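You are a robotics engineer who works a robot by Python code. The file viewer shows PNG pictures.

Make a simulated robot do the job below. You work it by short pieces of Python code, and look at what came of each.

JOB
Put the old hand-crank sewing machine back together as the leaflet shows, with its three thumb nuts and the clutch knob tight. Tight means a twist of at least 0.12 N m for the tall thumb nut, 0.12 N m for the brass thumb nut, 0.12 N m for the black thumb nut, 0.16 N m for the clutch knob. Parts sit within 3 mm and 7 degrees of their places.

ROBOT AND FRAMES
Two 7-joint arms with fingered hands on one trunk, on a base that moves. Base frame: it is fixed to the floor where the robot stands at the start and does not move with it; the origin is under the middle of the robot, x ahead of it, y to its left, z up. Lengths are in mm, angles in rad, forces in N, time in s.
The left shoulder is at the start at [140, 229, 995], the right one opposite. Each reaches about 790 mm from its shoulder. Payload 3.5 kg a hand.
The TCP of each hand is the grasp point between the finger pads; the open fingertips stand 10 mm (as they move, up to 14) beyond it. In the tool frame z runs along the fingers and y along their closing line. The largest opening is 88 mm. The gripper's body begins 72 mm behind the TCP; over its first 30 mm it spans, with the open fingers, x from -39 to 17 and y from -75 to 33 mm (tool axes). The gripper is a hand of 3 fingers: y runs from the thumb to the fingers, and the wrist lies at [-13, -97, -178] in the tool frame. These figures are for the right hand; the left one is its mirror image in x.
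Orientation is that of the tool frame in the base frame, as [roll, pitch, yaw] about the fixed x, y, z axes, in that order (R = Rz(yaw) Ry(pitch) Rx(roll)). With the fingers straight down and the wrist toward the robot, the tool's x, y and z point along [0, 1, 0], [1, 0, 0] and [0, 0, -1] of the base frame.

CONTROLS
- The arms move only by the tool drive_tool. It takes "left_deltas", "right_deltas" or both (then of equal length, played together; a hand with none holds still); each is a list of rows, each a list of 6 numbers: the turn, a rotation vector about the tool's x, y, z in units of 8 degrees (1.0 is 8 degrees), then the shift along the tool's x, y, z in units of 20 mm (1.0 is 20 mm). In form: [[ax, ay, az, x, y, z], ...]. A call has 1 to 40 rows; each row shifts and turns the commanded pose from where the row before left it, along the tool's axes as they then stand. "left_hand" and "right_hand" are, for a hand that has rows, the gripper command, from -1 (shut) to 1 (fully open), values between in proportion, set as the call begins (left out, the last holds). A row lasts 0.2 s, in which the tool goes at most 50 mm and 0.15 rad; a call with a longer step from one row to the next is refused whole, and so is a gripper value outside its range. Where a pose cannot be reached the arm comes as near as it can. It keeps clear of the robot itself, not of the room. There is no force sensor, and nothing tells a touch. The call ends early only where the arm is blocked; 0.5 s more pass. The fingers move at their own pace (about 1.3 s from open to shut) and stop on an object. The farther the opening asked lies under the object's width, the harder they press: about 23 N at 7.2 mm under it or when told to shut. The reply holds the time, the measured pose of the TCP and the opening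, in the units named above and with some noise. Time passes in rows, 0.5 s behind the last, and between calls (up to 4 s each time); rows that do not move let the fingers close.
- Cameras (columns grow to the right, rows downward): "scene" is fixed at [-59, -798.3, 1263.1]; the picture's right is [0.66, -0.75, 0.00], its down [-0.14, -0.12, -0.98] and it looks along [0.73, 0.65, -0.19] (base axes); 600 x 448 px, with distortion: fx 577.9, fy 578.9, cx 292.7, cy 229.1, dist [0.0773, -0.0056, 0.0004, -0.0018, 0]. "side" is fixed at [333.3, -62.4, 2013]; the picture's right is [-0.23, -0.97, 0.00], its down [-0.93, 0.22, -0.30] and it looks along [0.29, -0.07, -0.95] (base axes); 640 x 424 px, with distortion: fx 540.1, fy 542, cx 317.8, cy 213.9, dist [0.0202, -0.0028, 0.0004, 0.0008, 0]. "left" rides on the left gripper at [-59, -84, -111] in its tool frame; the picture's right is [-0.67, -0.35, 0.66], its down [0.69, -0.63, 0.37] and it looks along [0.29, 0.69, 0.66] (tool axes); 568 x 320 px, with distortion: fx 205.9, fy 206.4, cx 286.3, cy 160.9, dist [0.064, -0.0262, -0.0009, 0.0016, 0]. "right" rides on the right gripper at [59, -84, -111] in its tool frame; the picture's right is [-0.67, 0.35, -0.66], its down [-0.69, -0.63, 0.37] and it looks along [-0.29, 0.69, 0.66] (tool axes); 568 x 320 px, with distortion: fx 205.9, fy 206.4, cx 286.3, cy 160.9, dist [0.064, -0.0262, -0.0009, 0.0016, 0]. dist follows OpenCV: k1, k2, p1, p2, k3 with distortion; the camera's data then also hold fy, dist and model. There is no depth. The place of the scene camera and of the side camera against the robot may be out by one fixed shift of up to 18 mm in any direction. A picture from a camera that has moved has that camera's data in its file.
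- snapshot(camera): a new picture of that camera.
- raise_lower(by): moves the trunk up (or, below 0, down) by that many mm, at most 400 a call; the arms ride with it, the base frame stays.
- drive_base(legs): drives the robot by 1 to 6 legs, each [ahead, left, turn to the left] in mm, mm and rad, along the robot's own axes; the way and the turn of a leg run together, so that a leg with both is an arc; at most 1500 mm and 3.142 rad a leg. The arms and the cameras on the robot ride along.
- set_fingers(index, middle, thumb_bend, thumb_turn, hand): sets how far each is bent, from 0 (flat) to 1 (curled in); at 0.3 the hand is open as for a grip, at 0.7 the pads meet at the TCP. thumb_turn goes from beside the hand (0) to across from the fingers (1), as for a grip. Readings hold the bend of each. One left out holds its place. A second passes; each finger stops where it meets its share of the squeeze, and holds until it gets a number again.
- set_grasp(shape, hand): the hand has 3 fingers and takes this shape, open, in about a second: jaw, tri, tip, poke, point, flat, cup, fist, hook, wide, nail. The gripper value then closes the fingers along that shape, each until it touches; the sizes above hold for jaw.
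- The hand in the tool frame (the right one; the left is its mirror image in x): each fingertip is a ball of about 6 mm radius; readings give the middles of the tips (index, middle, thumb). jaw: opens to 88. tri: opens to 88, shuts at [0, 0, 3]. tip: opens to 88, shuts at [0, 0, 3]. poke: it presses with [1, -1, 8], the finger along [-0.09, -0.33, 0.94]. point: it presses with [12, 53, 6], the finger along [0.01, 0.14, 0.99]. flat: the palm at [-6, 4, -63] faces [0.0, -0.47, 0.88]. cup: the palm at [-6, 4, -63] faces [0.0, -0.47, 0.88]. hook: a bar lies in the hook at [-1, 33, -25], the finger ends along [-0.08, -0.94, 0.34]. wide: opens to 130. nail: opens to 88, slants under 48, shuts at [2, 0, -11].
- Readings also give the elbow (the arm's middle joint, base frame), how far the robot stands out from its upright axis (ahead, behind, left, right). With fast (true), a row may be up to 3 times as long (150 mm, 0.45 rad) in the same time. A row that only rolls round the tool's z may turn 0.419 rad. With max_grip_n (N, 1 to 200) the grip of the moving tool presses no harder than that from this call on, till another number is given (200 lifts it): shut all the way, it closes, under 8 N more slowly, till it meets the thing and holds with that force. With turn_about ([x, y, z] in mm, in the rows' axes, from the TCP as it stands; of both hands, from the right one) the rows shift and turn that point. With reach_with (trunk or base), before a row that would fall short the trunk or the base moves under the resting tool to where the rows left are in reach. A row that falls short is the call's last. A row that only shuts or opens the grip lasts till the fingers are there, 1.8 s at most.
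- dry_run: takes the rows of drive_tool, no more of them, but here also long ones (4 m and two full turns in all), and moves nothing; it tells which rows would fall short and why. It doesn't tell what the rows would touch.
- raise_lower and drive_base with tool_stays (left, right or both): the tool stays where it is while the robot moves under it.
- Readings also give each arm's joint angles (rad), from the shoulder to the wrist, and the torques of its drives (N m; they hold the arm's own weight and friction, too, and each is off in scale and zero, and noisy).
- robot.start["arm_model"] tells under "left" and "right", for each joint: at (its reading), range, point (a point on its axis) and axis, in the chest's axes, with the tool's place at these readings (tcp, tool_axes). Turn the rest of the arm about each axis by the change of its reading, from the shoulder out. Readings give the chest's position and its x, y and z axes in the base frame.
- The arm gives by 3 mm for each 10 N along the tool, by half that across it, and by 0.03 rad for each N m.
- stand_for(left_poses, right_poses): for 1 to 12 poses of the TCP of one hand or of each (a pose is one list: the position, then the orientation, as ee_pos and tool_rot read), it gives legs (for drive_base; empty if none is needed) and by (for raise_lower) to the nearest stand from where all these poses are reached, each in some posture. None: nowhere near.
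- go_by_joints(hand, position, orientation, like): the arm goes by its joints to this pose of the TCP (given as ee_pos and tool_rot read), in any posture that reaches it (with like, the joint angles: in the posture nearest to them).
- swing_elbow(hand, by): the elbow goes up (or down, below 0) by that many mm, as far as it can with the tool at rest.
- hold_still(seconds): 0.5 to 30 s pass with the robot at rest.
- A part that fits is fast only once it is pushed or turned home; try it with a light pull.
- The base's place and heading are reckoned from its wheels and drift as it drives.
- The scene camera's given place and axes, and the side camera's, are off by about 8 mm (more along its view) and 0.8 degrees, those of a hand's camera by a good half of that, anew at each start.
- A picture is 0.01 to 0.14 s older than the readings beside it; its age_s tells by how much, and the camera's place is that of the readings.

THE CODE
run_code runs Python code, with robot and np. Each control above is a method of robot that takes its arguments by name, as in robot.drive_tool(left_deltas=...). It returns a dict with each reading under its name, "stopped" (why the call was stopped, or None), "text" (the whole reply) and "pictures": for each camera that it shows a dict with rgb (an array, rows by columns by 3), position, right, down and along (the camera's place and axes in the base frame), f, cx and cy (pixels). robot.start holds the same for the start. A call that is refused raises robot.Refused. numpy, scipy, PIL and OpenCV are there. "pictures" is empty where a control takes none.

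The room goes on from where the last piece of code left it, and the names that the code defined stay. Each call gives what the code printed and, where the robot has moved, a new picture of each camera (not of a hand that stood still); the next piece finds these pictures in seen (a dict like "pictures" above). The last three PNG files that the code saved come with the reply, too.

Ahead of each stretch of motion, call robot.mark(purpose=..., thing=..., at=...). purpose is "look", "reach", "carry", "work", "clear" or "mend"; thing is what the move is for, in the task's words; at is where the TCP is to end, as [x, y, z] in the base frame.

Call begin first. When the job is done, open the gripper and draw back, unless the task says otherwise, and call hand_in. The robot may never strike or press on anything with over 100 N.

Request:
begin()

```text
The code runs in /workdir/runs/start0.
clock: 0.0
left_ee_pos: [466.2, 274.0, 1197.8]
left_tool_rot: [-3.14, 0.002, 1.57]
left_width: 88.0
left_shape: jaw
left_bend: [0.3, 0.3, 0.3, 0.97]
left_fingertips: [[-5.4, 49.1, 1.4], [9.0, 50.5, 3.3], [-0.2, -50.1, 0.6]]
left_joint angles: [2.648, 1.485, -1.14, 1.62, 2.789, -2.56, 1.798]
left_joint torques: [6.75, -3.0, 3.24, -2.32, -0.16, -0.01, -0.04]
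left_elbow: [265.2, 447.6, 1162.3]
right_ee_pos: [549.7, -141.9, 1173.4]
right_tool_rot: [-3.14, 0.0, 1.572]
right_width: 87.3
right_shape: jaw
right_bend: [0.3, 0.3, 0.3, 0.97]
right_fingertips: [[4.5, 49.2, 2.3], [-9.2, 50.0, 3.4], [0.0, -50.0, 1.3]]
right_joint angles: [2.752, 1.133, -1.48, 1.452, -2.075, 2.066, -2.93]
right_joint torques: [10.92, 0.14, 4.78, -3.19, -0.34, -0.14, -0.11]
right_elbow: [310.1, -362.3, 1207.7]
trunk travel left (down, up): [-75.0, 380.0]
robot x, y, heading: [-0.1, -1.2, 0.005]
stands out: [613.0, 265.0, 520.0, 428.0]
chest position: [85.9, 0.1, 977.6]
chest axes: [[0.9282, -0.0002, -0.3722], [0.0, 1.0, -0.0005], [0.3722, 0.0004, 0.9282]]
at 0 s; pictures: scene, right, left, side
```

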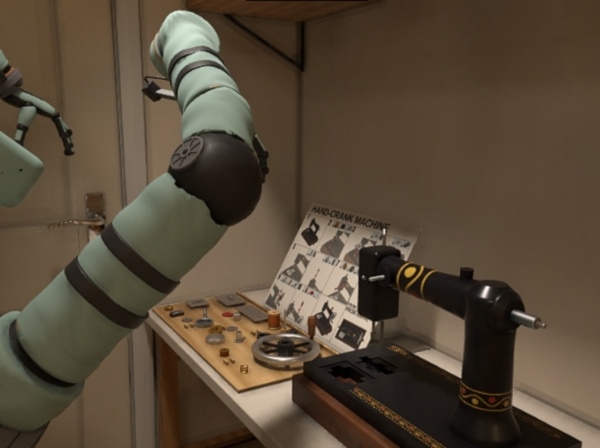

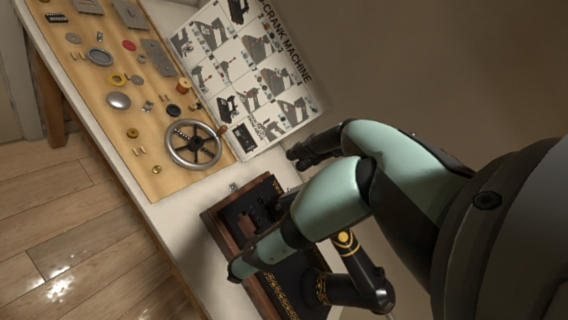

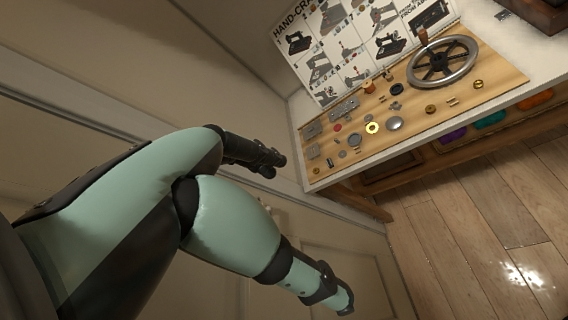

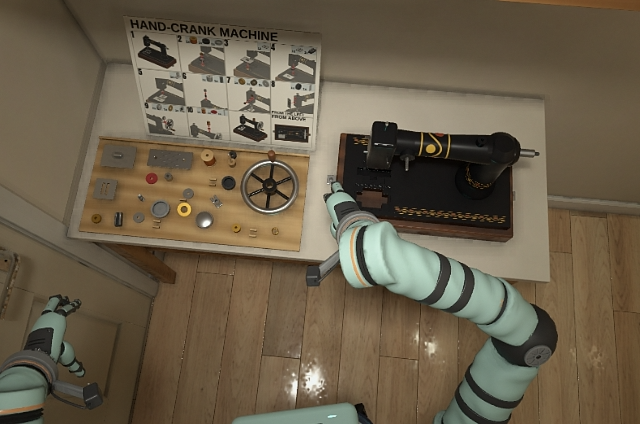

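```python
import numpy as np, cv2, json, os
from PIL import Image
print(robot.start.keys())
print(os.getcwd(), os.listdir('.'))
for k,v in robot.start['pictures'].items():
    print(k, {kk:(vv if kk!='rgb' else vv.shape) for kk,vv in v.items()})
print(robot.start['arm_model'])
def crop(img,x0,y0,x1,y1,s,name):
    c=img[y0:y1,x0:x1]
    c=cv2.resize(c,None,fx=s,fy=s,interpolation=cv2.INTER_CUBIC)
    Image.fromarray(c).save(name)
P=robot.start['pictures']
crop(P['side']['rgb'],110,5,335,160,6,'a.png')
crop(P['side']['rgb'],70,125,335,265,6,'b.png')
crop(P['scene']['rgb'],140,190,440,400,5,'c.png')
```

```text
dict_keys(['stopped', 'text', 'clock', 'left_ee_pos', 'left_tool_rot', 'left_width', 'left_shape', 'left_bend', 'left_fingertips', 'left_joint angles', 'left_joint torques', 'left_elbow', 'right_ee_pos', 'right_tool_rot', 'right_width', 'right_shape', 'right_bend', 'right_fingertips', 'right_joint angles', 'right_joint torques', 'right_elbow', 'trunk travel left (down, up)', 'robot x, y, heading', 'stands out', 'chest position', 'chest axes', 'pictures', 'arm_model'])
/workdir/runs/start0 ['now.json', '.link', '.new', '.mark', '.shown', 'printed.txt', 'pics']
scene {'position': array([ -59. , -798.3, 1263.1]), 'right': array([ 0.6639, -0.7478,  0.    ]), 'down': array([-0.1403, -0.1246, -0.9822]), 'along': array([ 0.7345,  0.6521, -0.1876]), 'f': 577.9, 'cx': 292.7, 'cy': 229.1, 'fy': 578.9, 'dist': array([ 0.0773, -0.0056,  0.0004, -0.0018,  0.    ]), 'model': 'radial', 'age_s': 0.03, 'rgb': (448, 600, 3)}
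right {'position': array([ 464.1,  -84.3, 1285.3]), 'right': array([ 0.35  , -0.6696,  0.655 ]), 'down': array([-0.6308, -0.6854, -0.3638]), 'along': array([ 0.6926, -0.2859, -0.6623]), 'f': 205.9, 'cx': 286.3, 'cy': 160.9, 'fy': 206.4, 'dist': array([ 0.064 , -0.0262, -0.0009,  0.0016,  0.    ]), 'model': 'radial', 'age_s': 0.046, 'rgb': (320, 568, 3)}
left {'position': array([ 381.4,  216.7, 1307.8]), 'right': array([-0.3489, -0.6712, -0.6541]), 'down': array([-0.6301,  0.6847, -0.3664]), 'along': array([ 0.6937,  0.2843, -0.6617]), 'f': 205.9, 'cx': 286.3, 'cy': 160.9, 'fy': 206.4, 'dist': array([ 0.064 , -0.0262, -0.0009,  0.0016,  0.    ]), 'model': 'radial', 'age_s': 0.033, 'rgb': (320, 568, 3)}
side {'position': array([ 333.3,  -62.4, 2013. ]), 'right': array([-0.2334, -0.9724,  0.    ]), 'down': array([-0.9281,  0.2228, -0.2983]), 'along': array([ 0.2901, -0.0696, -0.9545]), 'f': 540.1, 'cx': 317.8, 'cy': 213.9, 'fy': 542.0, 'dist': array([ 0.0202, -0.0028,  0.0004,  0.0008,  0.    ]), 'model': 'radial', 'age_s': 0.023, 'rgb': (424, 640, 3)}
{'left': {'at': [2.64714, 1.48562, -1.14057, 1.62001, 2.78886, -2.56005, 1.79804], 'range': [[-1.15192, 2.96706], [-0.40143, 2.56563], [-2.56563, 2.56563], [0.03491, 2.51327], [-2.86234, 2.86234], [-2.86234, 2.86234], [-3.00197, 3.00197]], 'point': [[35.3, 172.5, 0.1], [44.6, 228.9, 35.9], [60.4, 300.0, 89.3], [98.3, 448.5, 236.9], [105.3, 411.6, 325.2], [109.2, 286.8, 474.1], [156.4, 286.8, 445.9]], 'axis': [[0.0015, -0.9552, -0.2959], [-0.8822, -0.1406, 0.4493], [-0.1755, -0.7873, -0.591], [0.984, -0.1226, -0.1289], [-0.0204, 0.6422, -0.7663], [-0.8627, 0.1945, -0.4668], [-0.8579, -0.0001, 0.5139]], 'slides': [False, False, False, False, False, False, False], 'tcp': [265.8, 274.1, 345.7], 'tool_axes': [[-0.0004, 1.0, -0.0005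], [0.9267, 0.0006, 0.3758], [0.3758, -0.0004, -0.9267]]}, 'right': {'at': [2.75169, 1.13202, -1.48091, 1.45176, -2.07485, 2.06647, -2.93058], 'range': [[-1.15192, 2.96706], [-0.40143, 2.56563], [-2.56563, 2.56563], [0.03491, 2.51327], [-2.86234, 2.86234], [-2.86234, 2.86234], [-3.00197, 3.00197]], 'point': [[35.4, -173.5, -0.1], [42.8, -229.6, 36.5], [65.6, -276.8, 110.1], [124.4, -362.3, 295.8], [151.4, -308.5, 370.5], [194.7, -156.2, 483.2], [241.9, -156.1, 454.9]], 'axis': [[-0.0012, -0.9555, 0.2951], [0.9266, -0.112, -0.359], [0.2524, -0.5226, 0.8144], [-0.9479, 0.0356, 0.3166], [0.2231, 0.7838, 0.5796], [0.3356, 0.8472, -0.4119], [0.8575, 0.0006, -0.5145]], 'slides': [False, False, False, False, False, False, False], 'tcp': [351.3, -143.3, 354.7], 'tool_axes': [[0.0, 1.0, 0.0012], [0.927, -0.0005, 0.3751], [0.3751, 0.0011, -0.927]]}}
at 0 s; pictures: a.png, b.png, c.png
```

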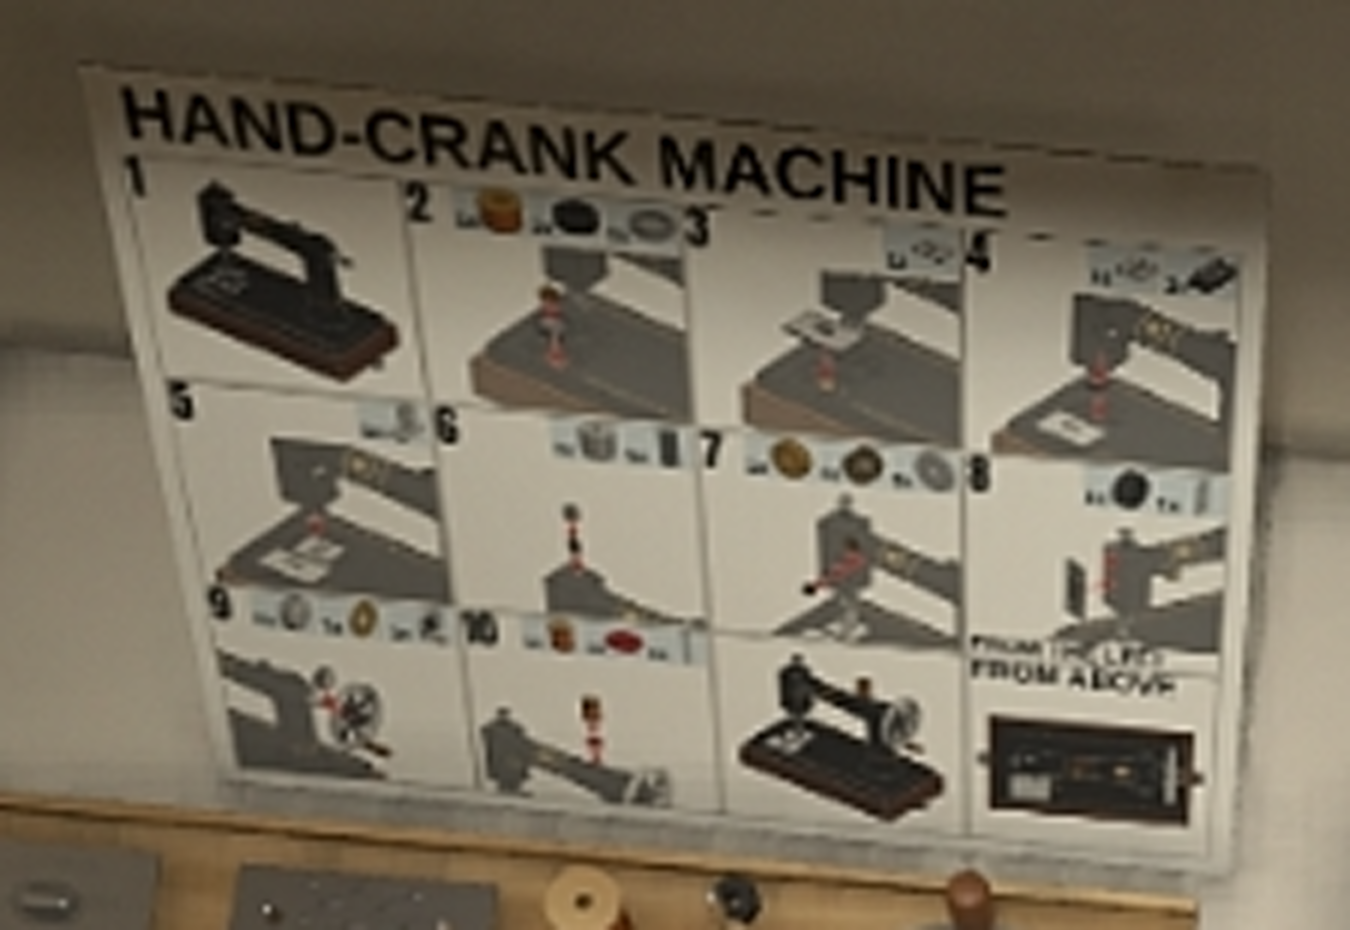

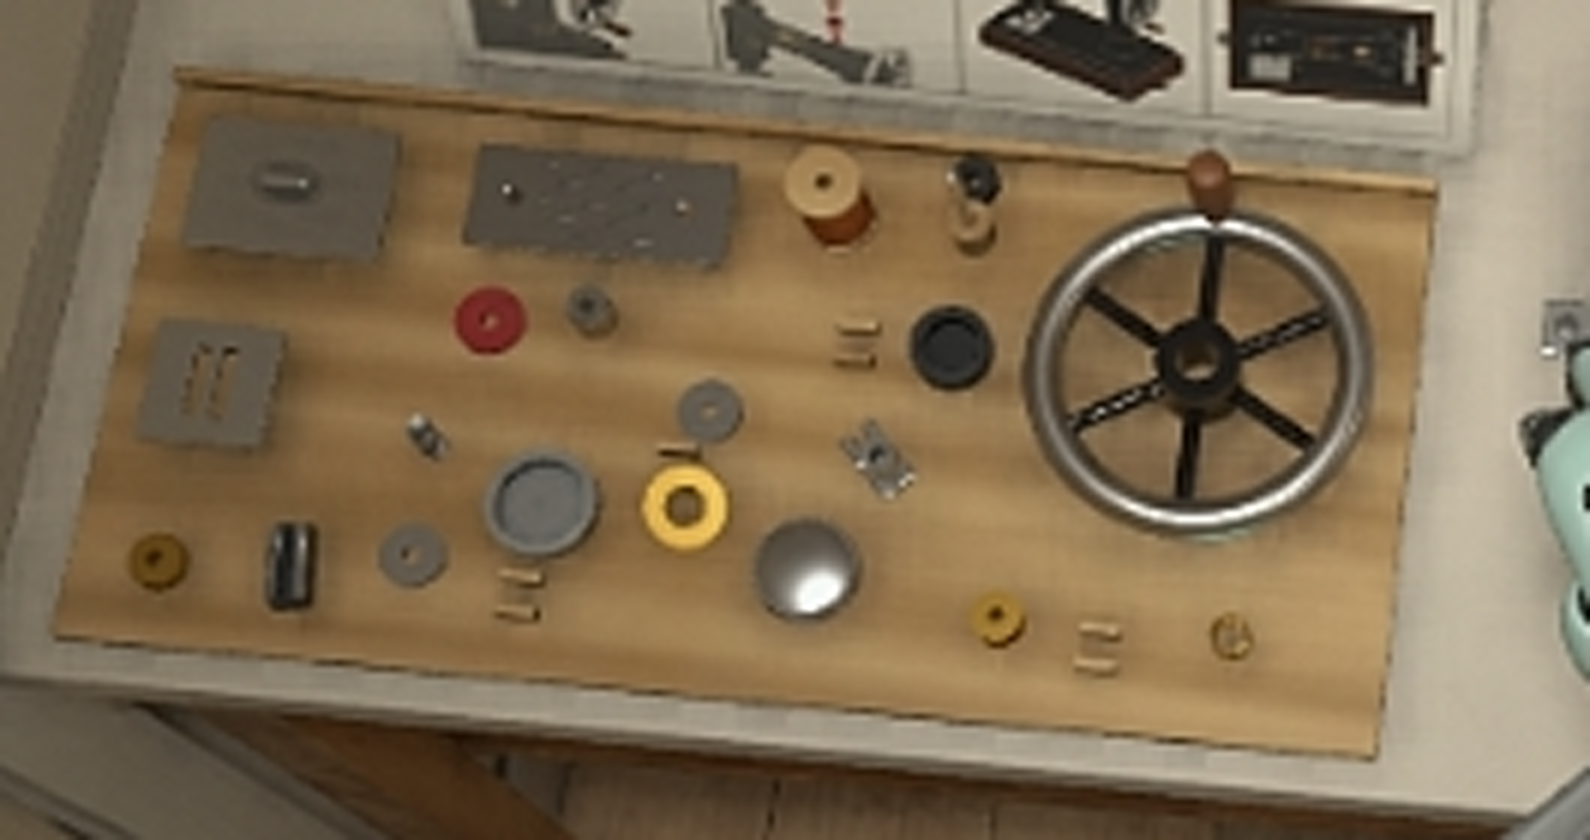

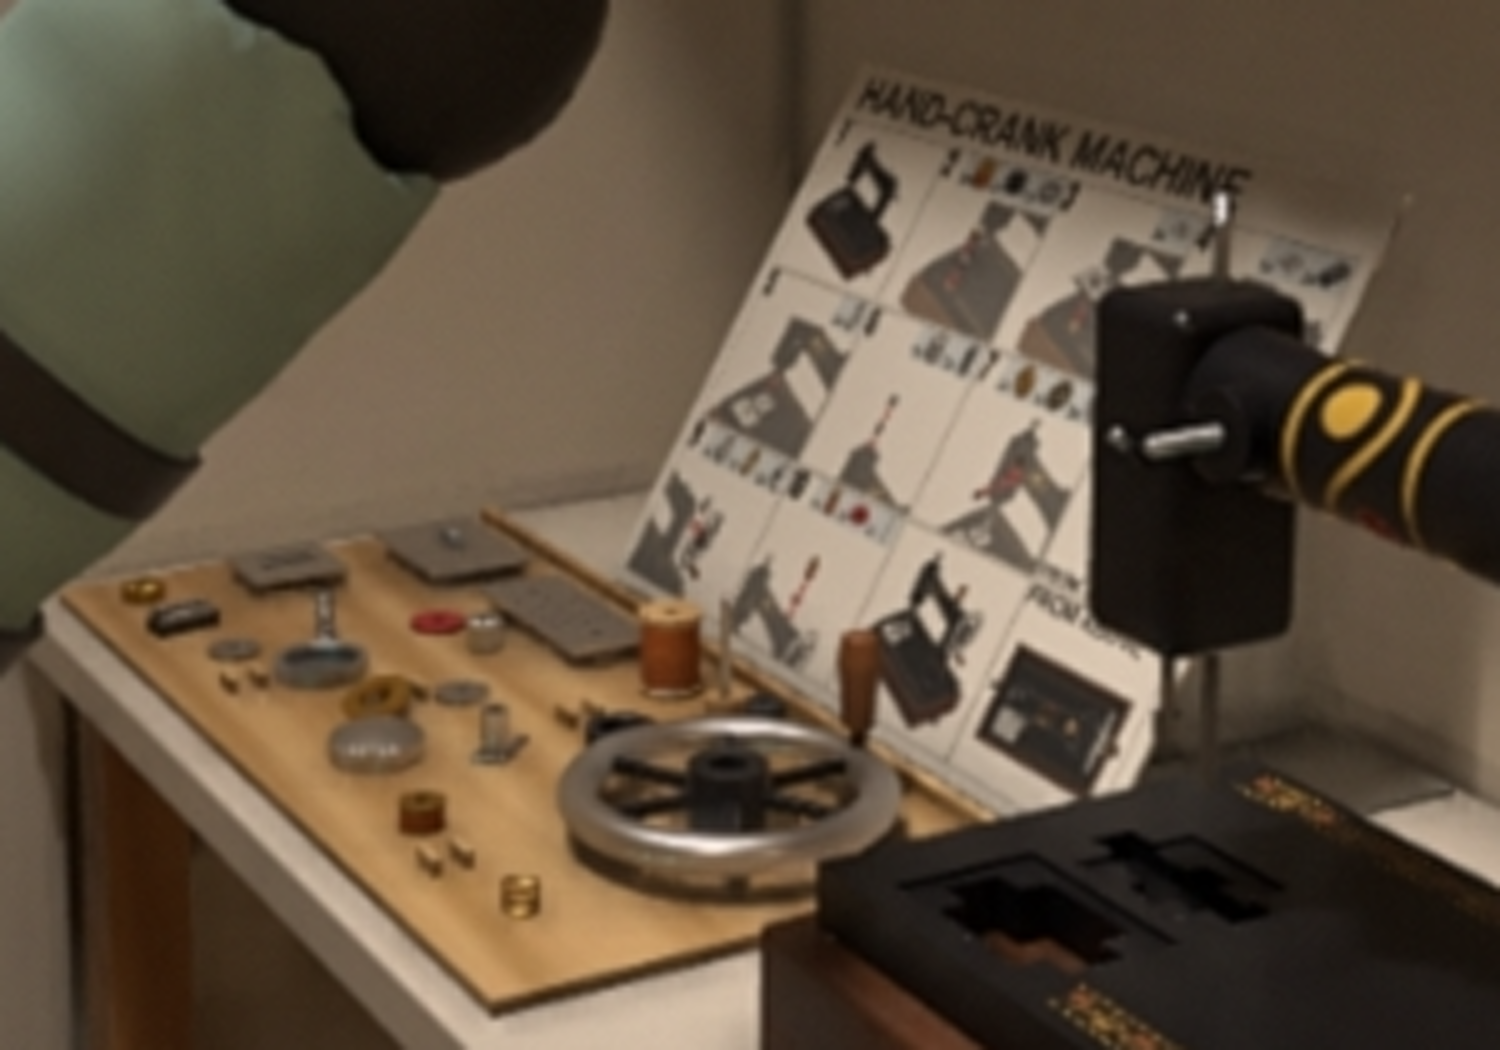

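```python
import time, datetime
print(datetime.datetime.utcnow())
print(open('now.json').read()[:600])
t=time.time()
def avg(cam,n=8):
    ims=[]
    for i in range(n):
        r=robot.snapshot(camera=cam)
        p=r['pictures'][cam]
        ims.append(p['rgb'].astype(np.float32))
    q=dict(p); q['rgb']=np.clip(np.mean(ims,0),0,255).astype(np.uint8); q['f32']=np.mean(ims,0); q['std']=np.std(ims,0).mean()
    return q,r
S0,r=avg('side',10)
print(time.time()-t, S0['std'], r['text'])
C0,r=avg('scene',10)
print(time.time()-t, C0['std'], r['clock'])
def crop(img,x0,y0,x1,y1,s,name,gamma=1.0,sharp=0):
    c=img[y0:y1,x0:x1].astype(np.float32)
    c=cv2.resize(c,None,fx=s,fy=s,interpolation=cv2.INTER_LANCZOS4)
    if sharp:
        c=c+sharp*(c-cv2.GaussianBlur(c,(0,0),s*0.8))
    c=255*(np.clip(c,0,255)/255)**gamma
    Image.fromarray(c.astype(np.uint8)).save(name)
crop(S0['f32'],120,10,325,155,7,'a.png',0.8,0.5)
crop(S0['f32'],320,100,560,250,6,'b.png',0.55,0.5)
crop(C0['f32'],280,220,600,448,5,'c.png',0.55,0.5)
```

```text
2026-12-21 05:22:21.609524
{"scene": "pics/001_scene", "right": "pics/001_right", "left": "pics/001_left", "side": "pics/001_side"}
8.718868732452393 0.705577 taken
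Traceback (most recent call last):
  File "code2", line 17, in <module>
    print(time.time()-t, C0['std'], r['clock'])
                                    ~^^^^^^^^^
KeyError: 'clock'
at 0 s; pictures: none, as the robot has not moved
```

```python
def crop(img,x0,y0,x1,y1,s,name,gamma=1.0,sharp=0):
    c=img[y0:y1,x0:x1].astype(np.float32)
    c=cv2.resize(c,None,fx=s,fy=s,interpolation=cv2.INTER_LANCZOS4)
    if sharp:
        c=c+sharp*(c-cv2.GaussianBlur(c,(0,0),s*0.8))
    c=255*(np.clip(c,0,255)/255)**gamma
    Image.fromarray(c.astype(np.uint8)).save(name)
crop(S0['f32'],120,10,325,155,7,'a.png',0.8,0.5)
crop(S0['f32'],320,100,560,250,6,'b.png',0.55,0.5)
crop(C0['f32'],280,220,600,448,5,'c.png',0.55,0.5)
```

```text
at 0 s; pictures: a.png, b.png, c.png
```

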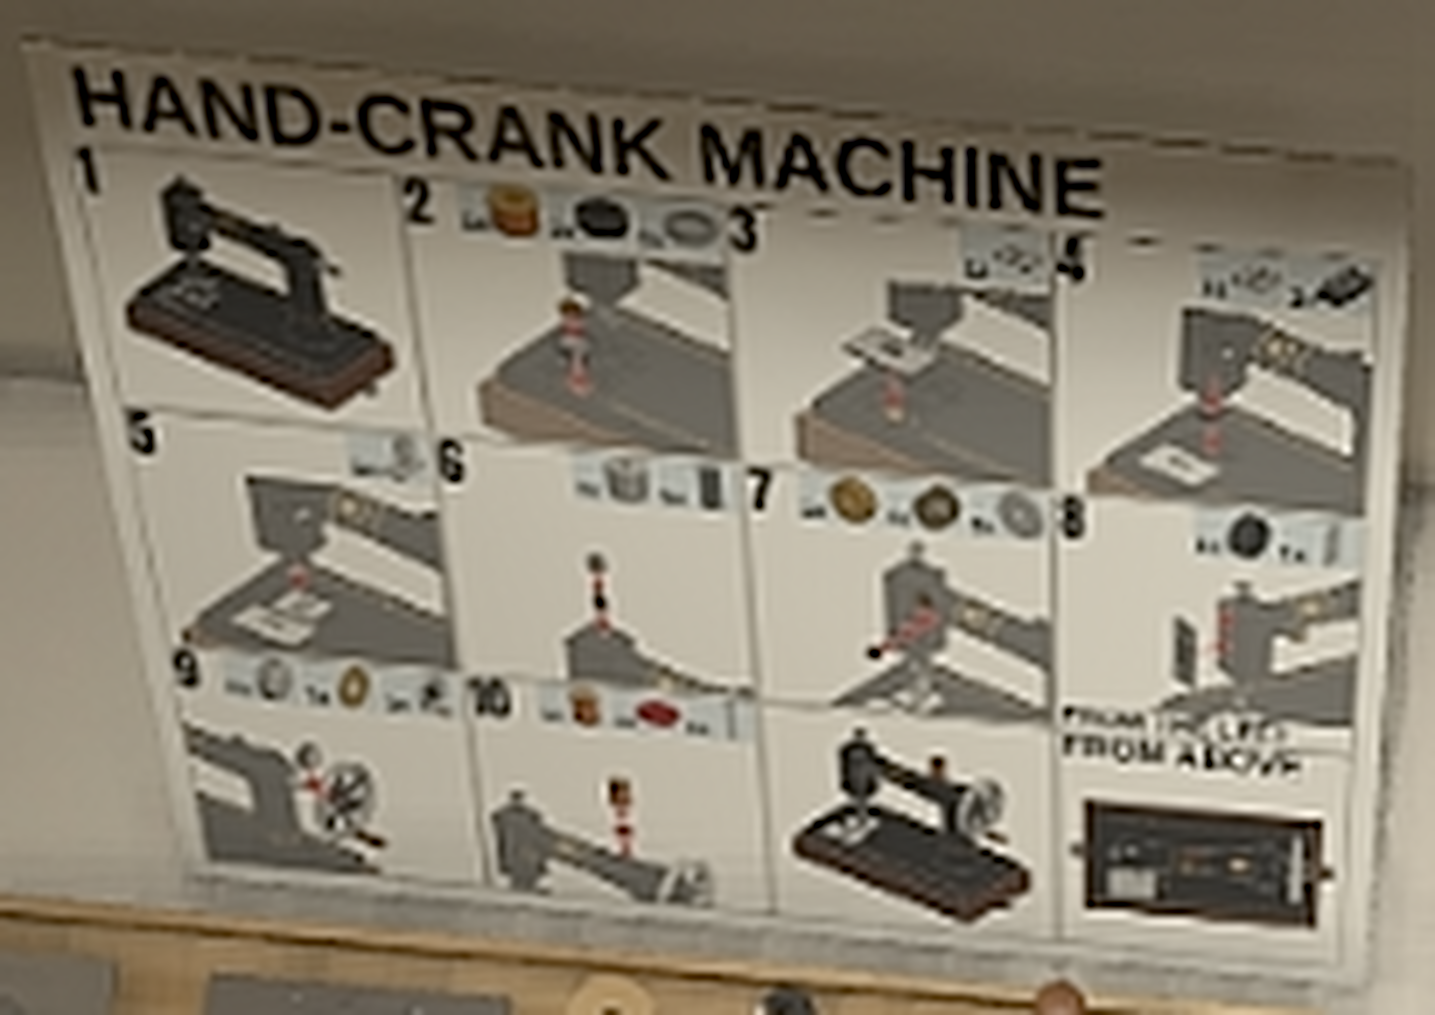

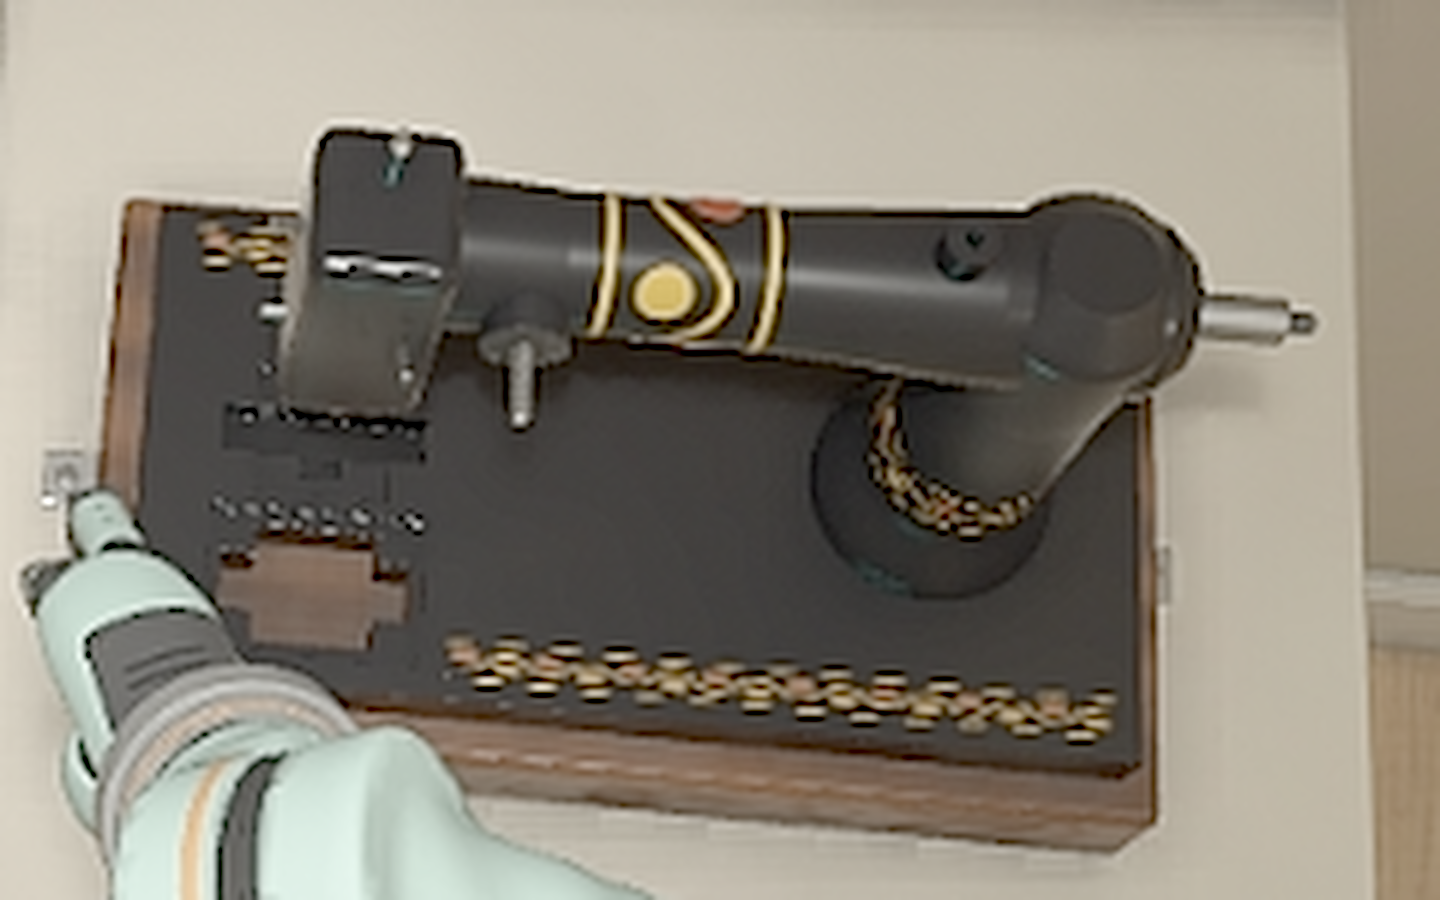

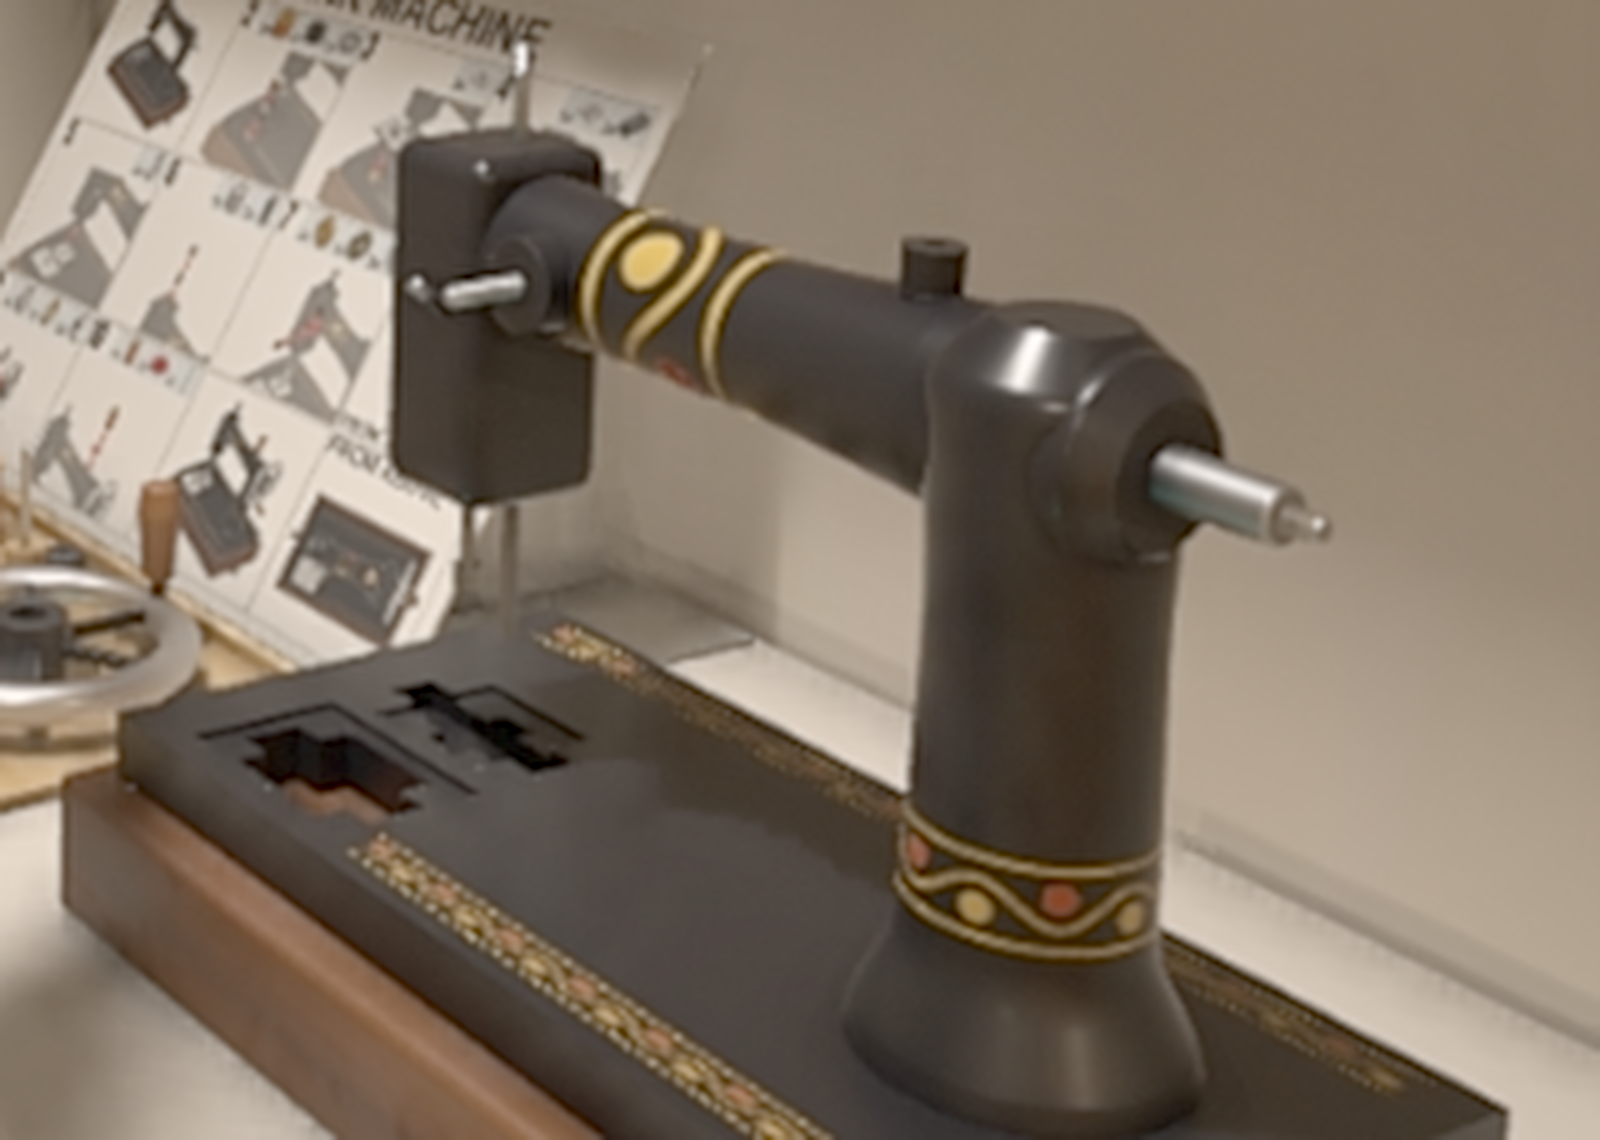

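```python
lib = r'''
import numpy as np, cv2, pickle, time
from PIL import Image
from scipy.spatial.transform import Rotation as Rot
from scipy.optimize import least_squares
np.set_printoptions(precision=2,suppress=True,linewidth=170)
def camR(c):
    R=np.stack([c['right'],c['down'],c['along']],1).astype(float)
    u,s,vt=np.linalg.svd(R); return u@vt
def camK(c): return np.array([[c['f'],0,c['cx']],[0,c['fy'],c['cy']],[0,0,1.]])
def proj(c,X):
    X=np.asarray(X,float); one=X.ndim==1; X=np.atleast_2d(X)
    Y=(X-c['position'])@camR(c)
    x=Y[:,0]/Y[:,2]; y=Y[:,1]/Y[:,2]; r2=x*x+y*y
    k1,k2,p1,p2,k3=c['dist']
    r2c=np.minimum(r2,3.0)
    d=1+k1*r2c+k2*r2c**2+k3*r2c**3
    xd=x*d+2*p1*x*y+p2*(r2+2*x*x); yd=y*d+p1*(r2+2*y*y)+2*p2*x*y
    U=np.stack([c['f']*xd+c['cx'],c['fy']*yd+c['cy']],1)
    return U[0] if one else U
def ray(c,uv):
    uv=np.asarray(uv,float); one=uv.ndim==1; uv=np.atleast_2d(uv)
    xd=(uv[:,0]-c['cx'])/c['f']; yd=(uv[:,1]-c['cy'])/c['fy']
    x=xd.copy(); y=yd.copy(); k1,k2,p1,p2,k3=c['dist']
    for i in range(30):
        r2=x*x+y*y; r2c=np.minimum(r2,3.0); d=1+k1*r2c+k2*r2c**2+k3*r2c**3
        x=(xd-2*p1*x*y-p2*(r2+2*x*x))/d; y=(yd-p1*(r2+2*y*y)-2*p2*x*y)/d
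    D=np.stack([x,y,np.ones_like(x)],1)@camR(c).T
    D/=np.linalg.norm(D,axis=1,keepdims=True)
    return D[0] if one else D
def onplane(c,uv,n,d):
    D=ray(c,uv); n=np.asarray(n,float); o=np.asarray(c['position'],float)
    t=(d-o@n)/(D@n)
    return o+D*(t[...,None] if D.ndim==2 else t)
def onz(c,uv,z): return onplane(c,uv,[0,0,1],z)
def tri(obs):
    A=np.zeros((3,3)); b=np.zeros(3)
    for c,uv in obs:
        d=ray(c,uv); M=np.eye(3)-np.outer(d,d); A+=M; b+=M@c['position']
    X=np.linalg.solve(A,b)
    return X,[np.round(proj(c,X)-uv,1).tolist() for c,uv in obs]
def rpy2R(r): return Rot.from_euler('xyz',r).as_matrix()
def R2rpy(R): return Rot.from_matrix(R).as_euler('xyz')
def rv(v): return Rot.from_rotvec(v).as_matrix()
def Rz(a): return rv([0,0,np.radians(a)])
def Ry(a): return rv([0,np.radians(a),0])
def Rx(a): return rv([np.radians(a),0,0])
def zoom(c,x0,y0,x1,y1,s,name=None,gamma=1.0,sharp=0.0,grid=10,pts=None,lines=None,gain=1.0):
    img=c['f32'] if 'f32' in c else c['rgb']
    H,W=img.shape[:2]
    x0,y0,x1,y1=[int(round(v)) for v in (x0,y0,x1,y1)]
    M=np.array([[s,0,-(x0-0.5)*s-0.5],[0,s,-(y0-0.5)*s-0.5]],float)
    o=cv2.warpAffine(img.astype(np.float32),M,(int((x1-x0)*s),int((y1-y0)*s)),flags=cv2.INTER_CUBIC)
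    if sharp: o=o+sharp*(o-cv2.GaussianBlur(o,(0,0),s*0.8))
    o=(255*(np.clip(o*gain,0,255)/255)**gamma).astype(np.uint8).copy()
    T=lambda p:(M[:,:2]@np.asarray(p,float)+M[:,2])
    if grid:
        for x in range((x0//grid+1)*grid,x1,grid):
            u=int(round(T([x,0])[0])); cv2.line(o,(u,0),(u,8),(0,255,255),1); cv2.putText(o,str(x),(u-12,20),0,0.4,(0,255,255),1,cv2.LINE_AA)
            for y in range((y0//grid+1)*grid,y1,grid):
                v=int(round(T([0,y])[1])); cv2.circle(o,(u,v),1,(0,255,255),-1)
        for y in range((y0//grid+1)*grid,y1,grid):
            v=int(round(T([0,y])[1])); cv2.line(o,(0,v),(8,v),(0,255,255),1); cv2.putText(o,str(y),(10,v+4),0,0.4,(0,255,255),1,cv2.LINE_AA)
    if lines is not None:
        for L in lines:
            col=(0,255,0)
            if isinstance(L,tuple): L,col=L
            q=np.array([T(p) for p in L])
            if np.abs(q).max()<1e5: cv2.polylines(o,[np.round(q*16).astype(np.int32)],False,col,1,cv2.LINE_AA,4)
    if pts is not None:
        it=pts.items() if isinstance(pts,dict) else enumerate(pts)
        for k,p in it:
            q=T(p)
            if np.abs(q).max()>1e5: continue
            u,v=int(round(q[0])),int(round(q[1]))
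            cv2.drawMarker(o,(u,v),(255,0,255),cv2.MARKER_CROSS,9,1)
            cv2.putText(o,str(k),(u+6,v-6),0,0.4,(255,0,255),1,cv2.LINE_AA)
    if name: Image.fromarray(o).save(name)
    return o
def unz(x0,y0,s,u,v): return np.array([x0-0.5+(u+0.5)/s,y0-0.5+(v+0.5)/s])
def tile(ims,name,cols=2):
    h=max(i.shape[0] for i in ims); w=max(i.shape[1] for i in ims); rows=(len(ims)+cols-1)//cols
    o=np.zeros((rows*h,cols*w,3),np.uint8)
    for k,i in enumerate(ims): o[(k//cols)*h:(k//cols)*h+i.shape[0],(k%cols)*w:(k%cols)*w+i.shape[1]]=i
    Image.fromarray(o).save(name)
'''
open('lib.py','w').write(lib); exec(lib)
L0,_=avg('left',6); R0,_=avg('right',6)
zoom(L0,280,0,568,200,5,'a.png',0.8,0.3,20)
zoom(R0,0,0,300,230,5,'b.png',0.8,0.3,20)
pickle.dump((S0,C0,L0,R0),open('start.pkl','wb'))
# rough triangulation
s=lambda u,v: unz(70,125,6,u,v); c=lambda u,v: unz(140,190,5,u,v)
pts={'boardFR':(s(1377,757),c(495,1008)),'boardFL':(s(55,637),c(58,593)),'spooltop':(s(823,182),c(670,608)),'handle':(s(1209,168),c(860,637)),'hub':(s(1196,360),c(727,765)),'felt':(s(490,320),c(438,622)),'bobbin':(s(997,613),c(422,798))}
for k,(a,b) in pts.items(): print(k,tri([(S0,a),(C0,b)]))
s=lambda u,v: unz(320,100,6,u,v); c=lambda u,v: unz(280,220,5,u,v)
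pts={'shaft':(s(1313,324),c(1325,526)),'pinhole':(s(975,238),c(935,243)),'topstud':(s(402,138),c(522,44)),'tens':(s(521,425),c(445,299)),'bedBR':(s(1140,400),c(1507,1112))}
for k,(a,b) in pts.items(): print(k,tri([(S0,a),(C0,b)]))
```

```text
boardFR (array([620.04, -81.05, 779.56]), [[-2.2, 5.1], [6.9, -2.0]])
boardFL (array([782.26, 412.19, 786.17]), [[-2.8, 6.8], [6.7, -1.4]])
spooltop (array([886.34,  82.48, 826.06]), [[-2.6, 5.4], [5.8, -1.8]])
handle (array([843.09, -67.17, 858.42]), [[-2.7, 5.0], [5.9, -2.1]])
hub (array([784.03, -45.86, 813.84]), [[-2.5, 5.1], [6.2, -2.0]])
felt (array([874.18, 227.76, 789.12]), [[-2.7, 5.9], [6.1, -1.7]])
bobbin (array([704.83,  51.11, 797.47]), [[-2.4, 5.7], [6.8, -1.9]])
shaft (array([ 650.57, -583.28, 1020.25]), [[-2.6, 2.5], [5.4, -2.4]])
pinhole (array([ 688.81, -465.86, 1062.85]), [[-2.9, 3.3], [5.4, -2.6]])
topstud (array([ 752.84, -291.16, 1087.8 ]), [[-2.8, 4.0], [5.0, -2.3]])
tens (array([ 673.49, -317.46, 1022.04]), [[-2.8, 4.2], [5.9, -2.4]])
bedBR (array([ 698.02, -609.96,  853.08]), [[2.0, -2.1], [-5.0, 1.7]])
at 0 s; pictures: a.png, b.png
```

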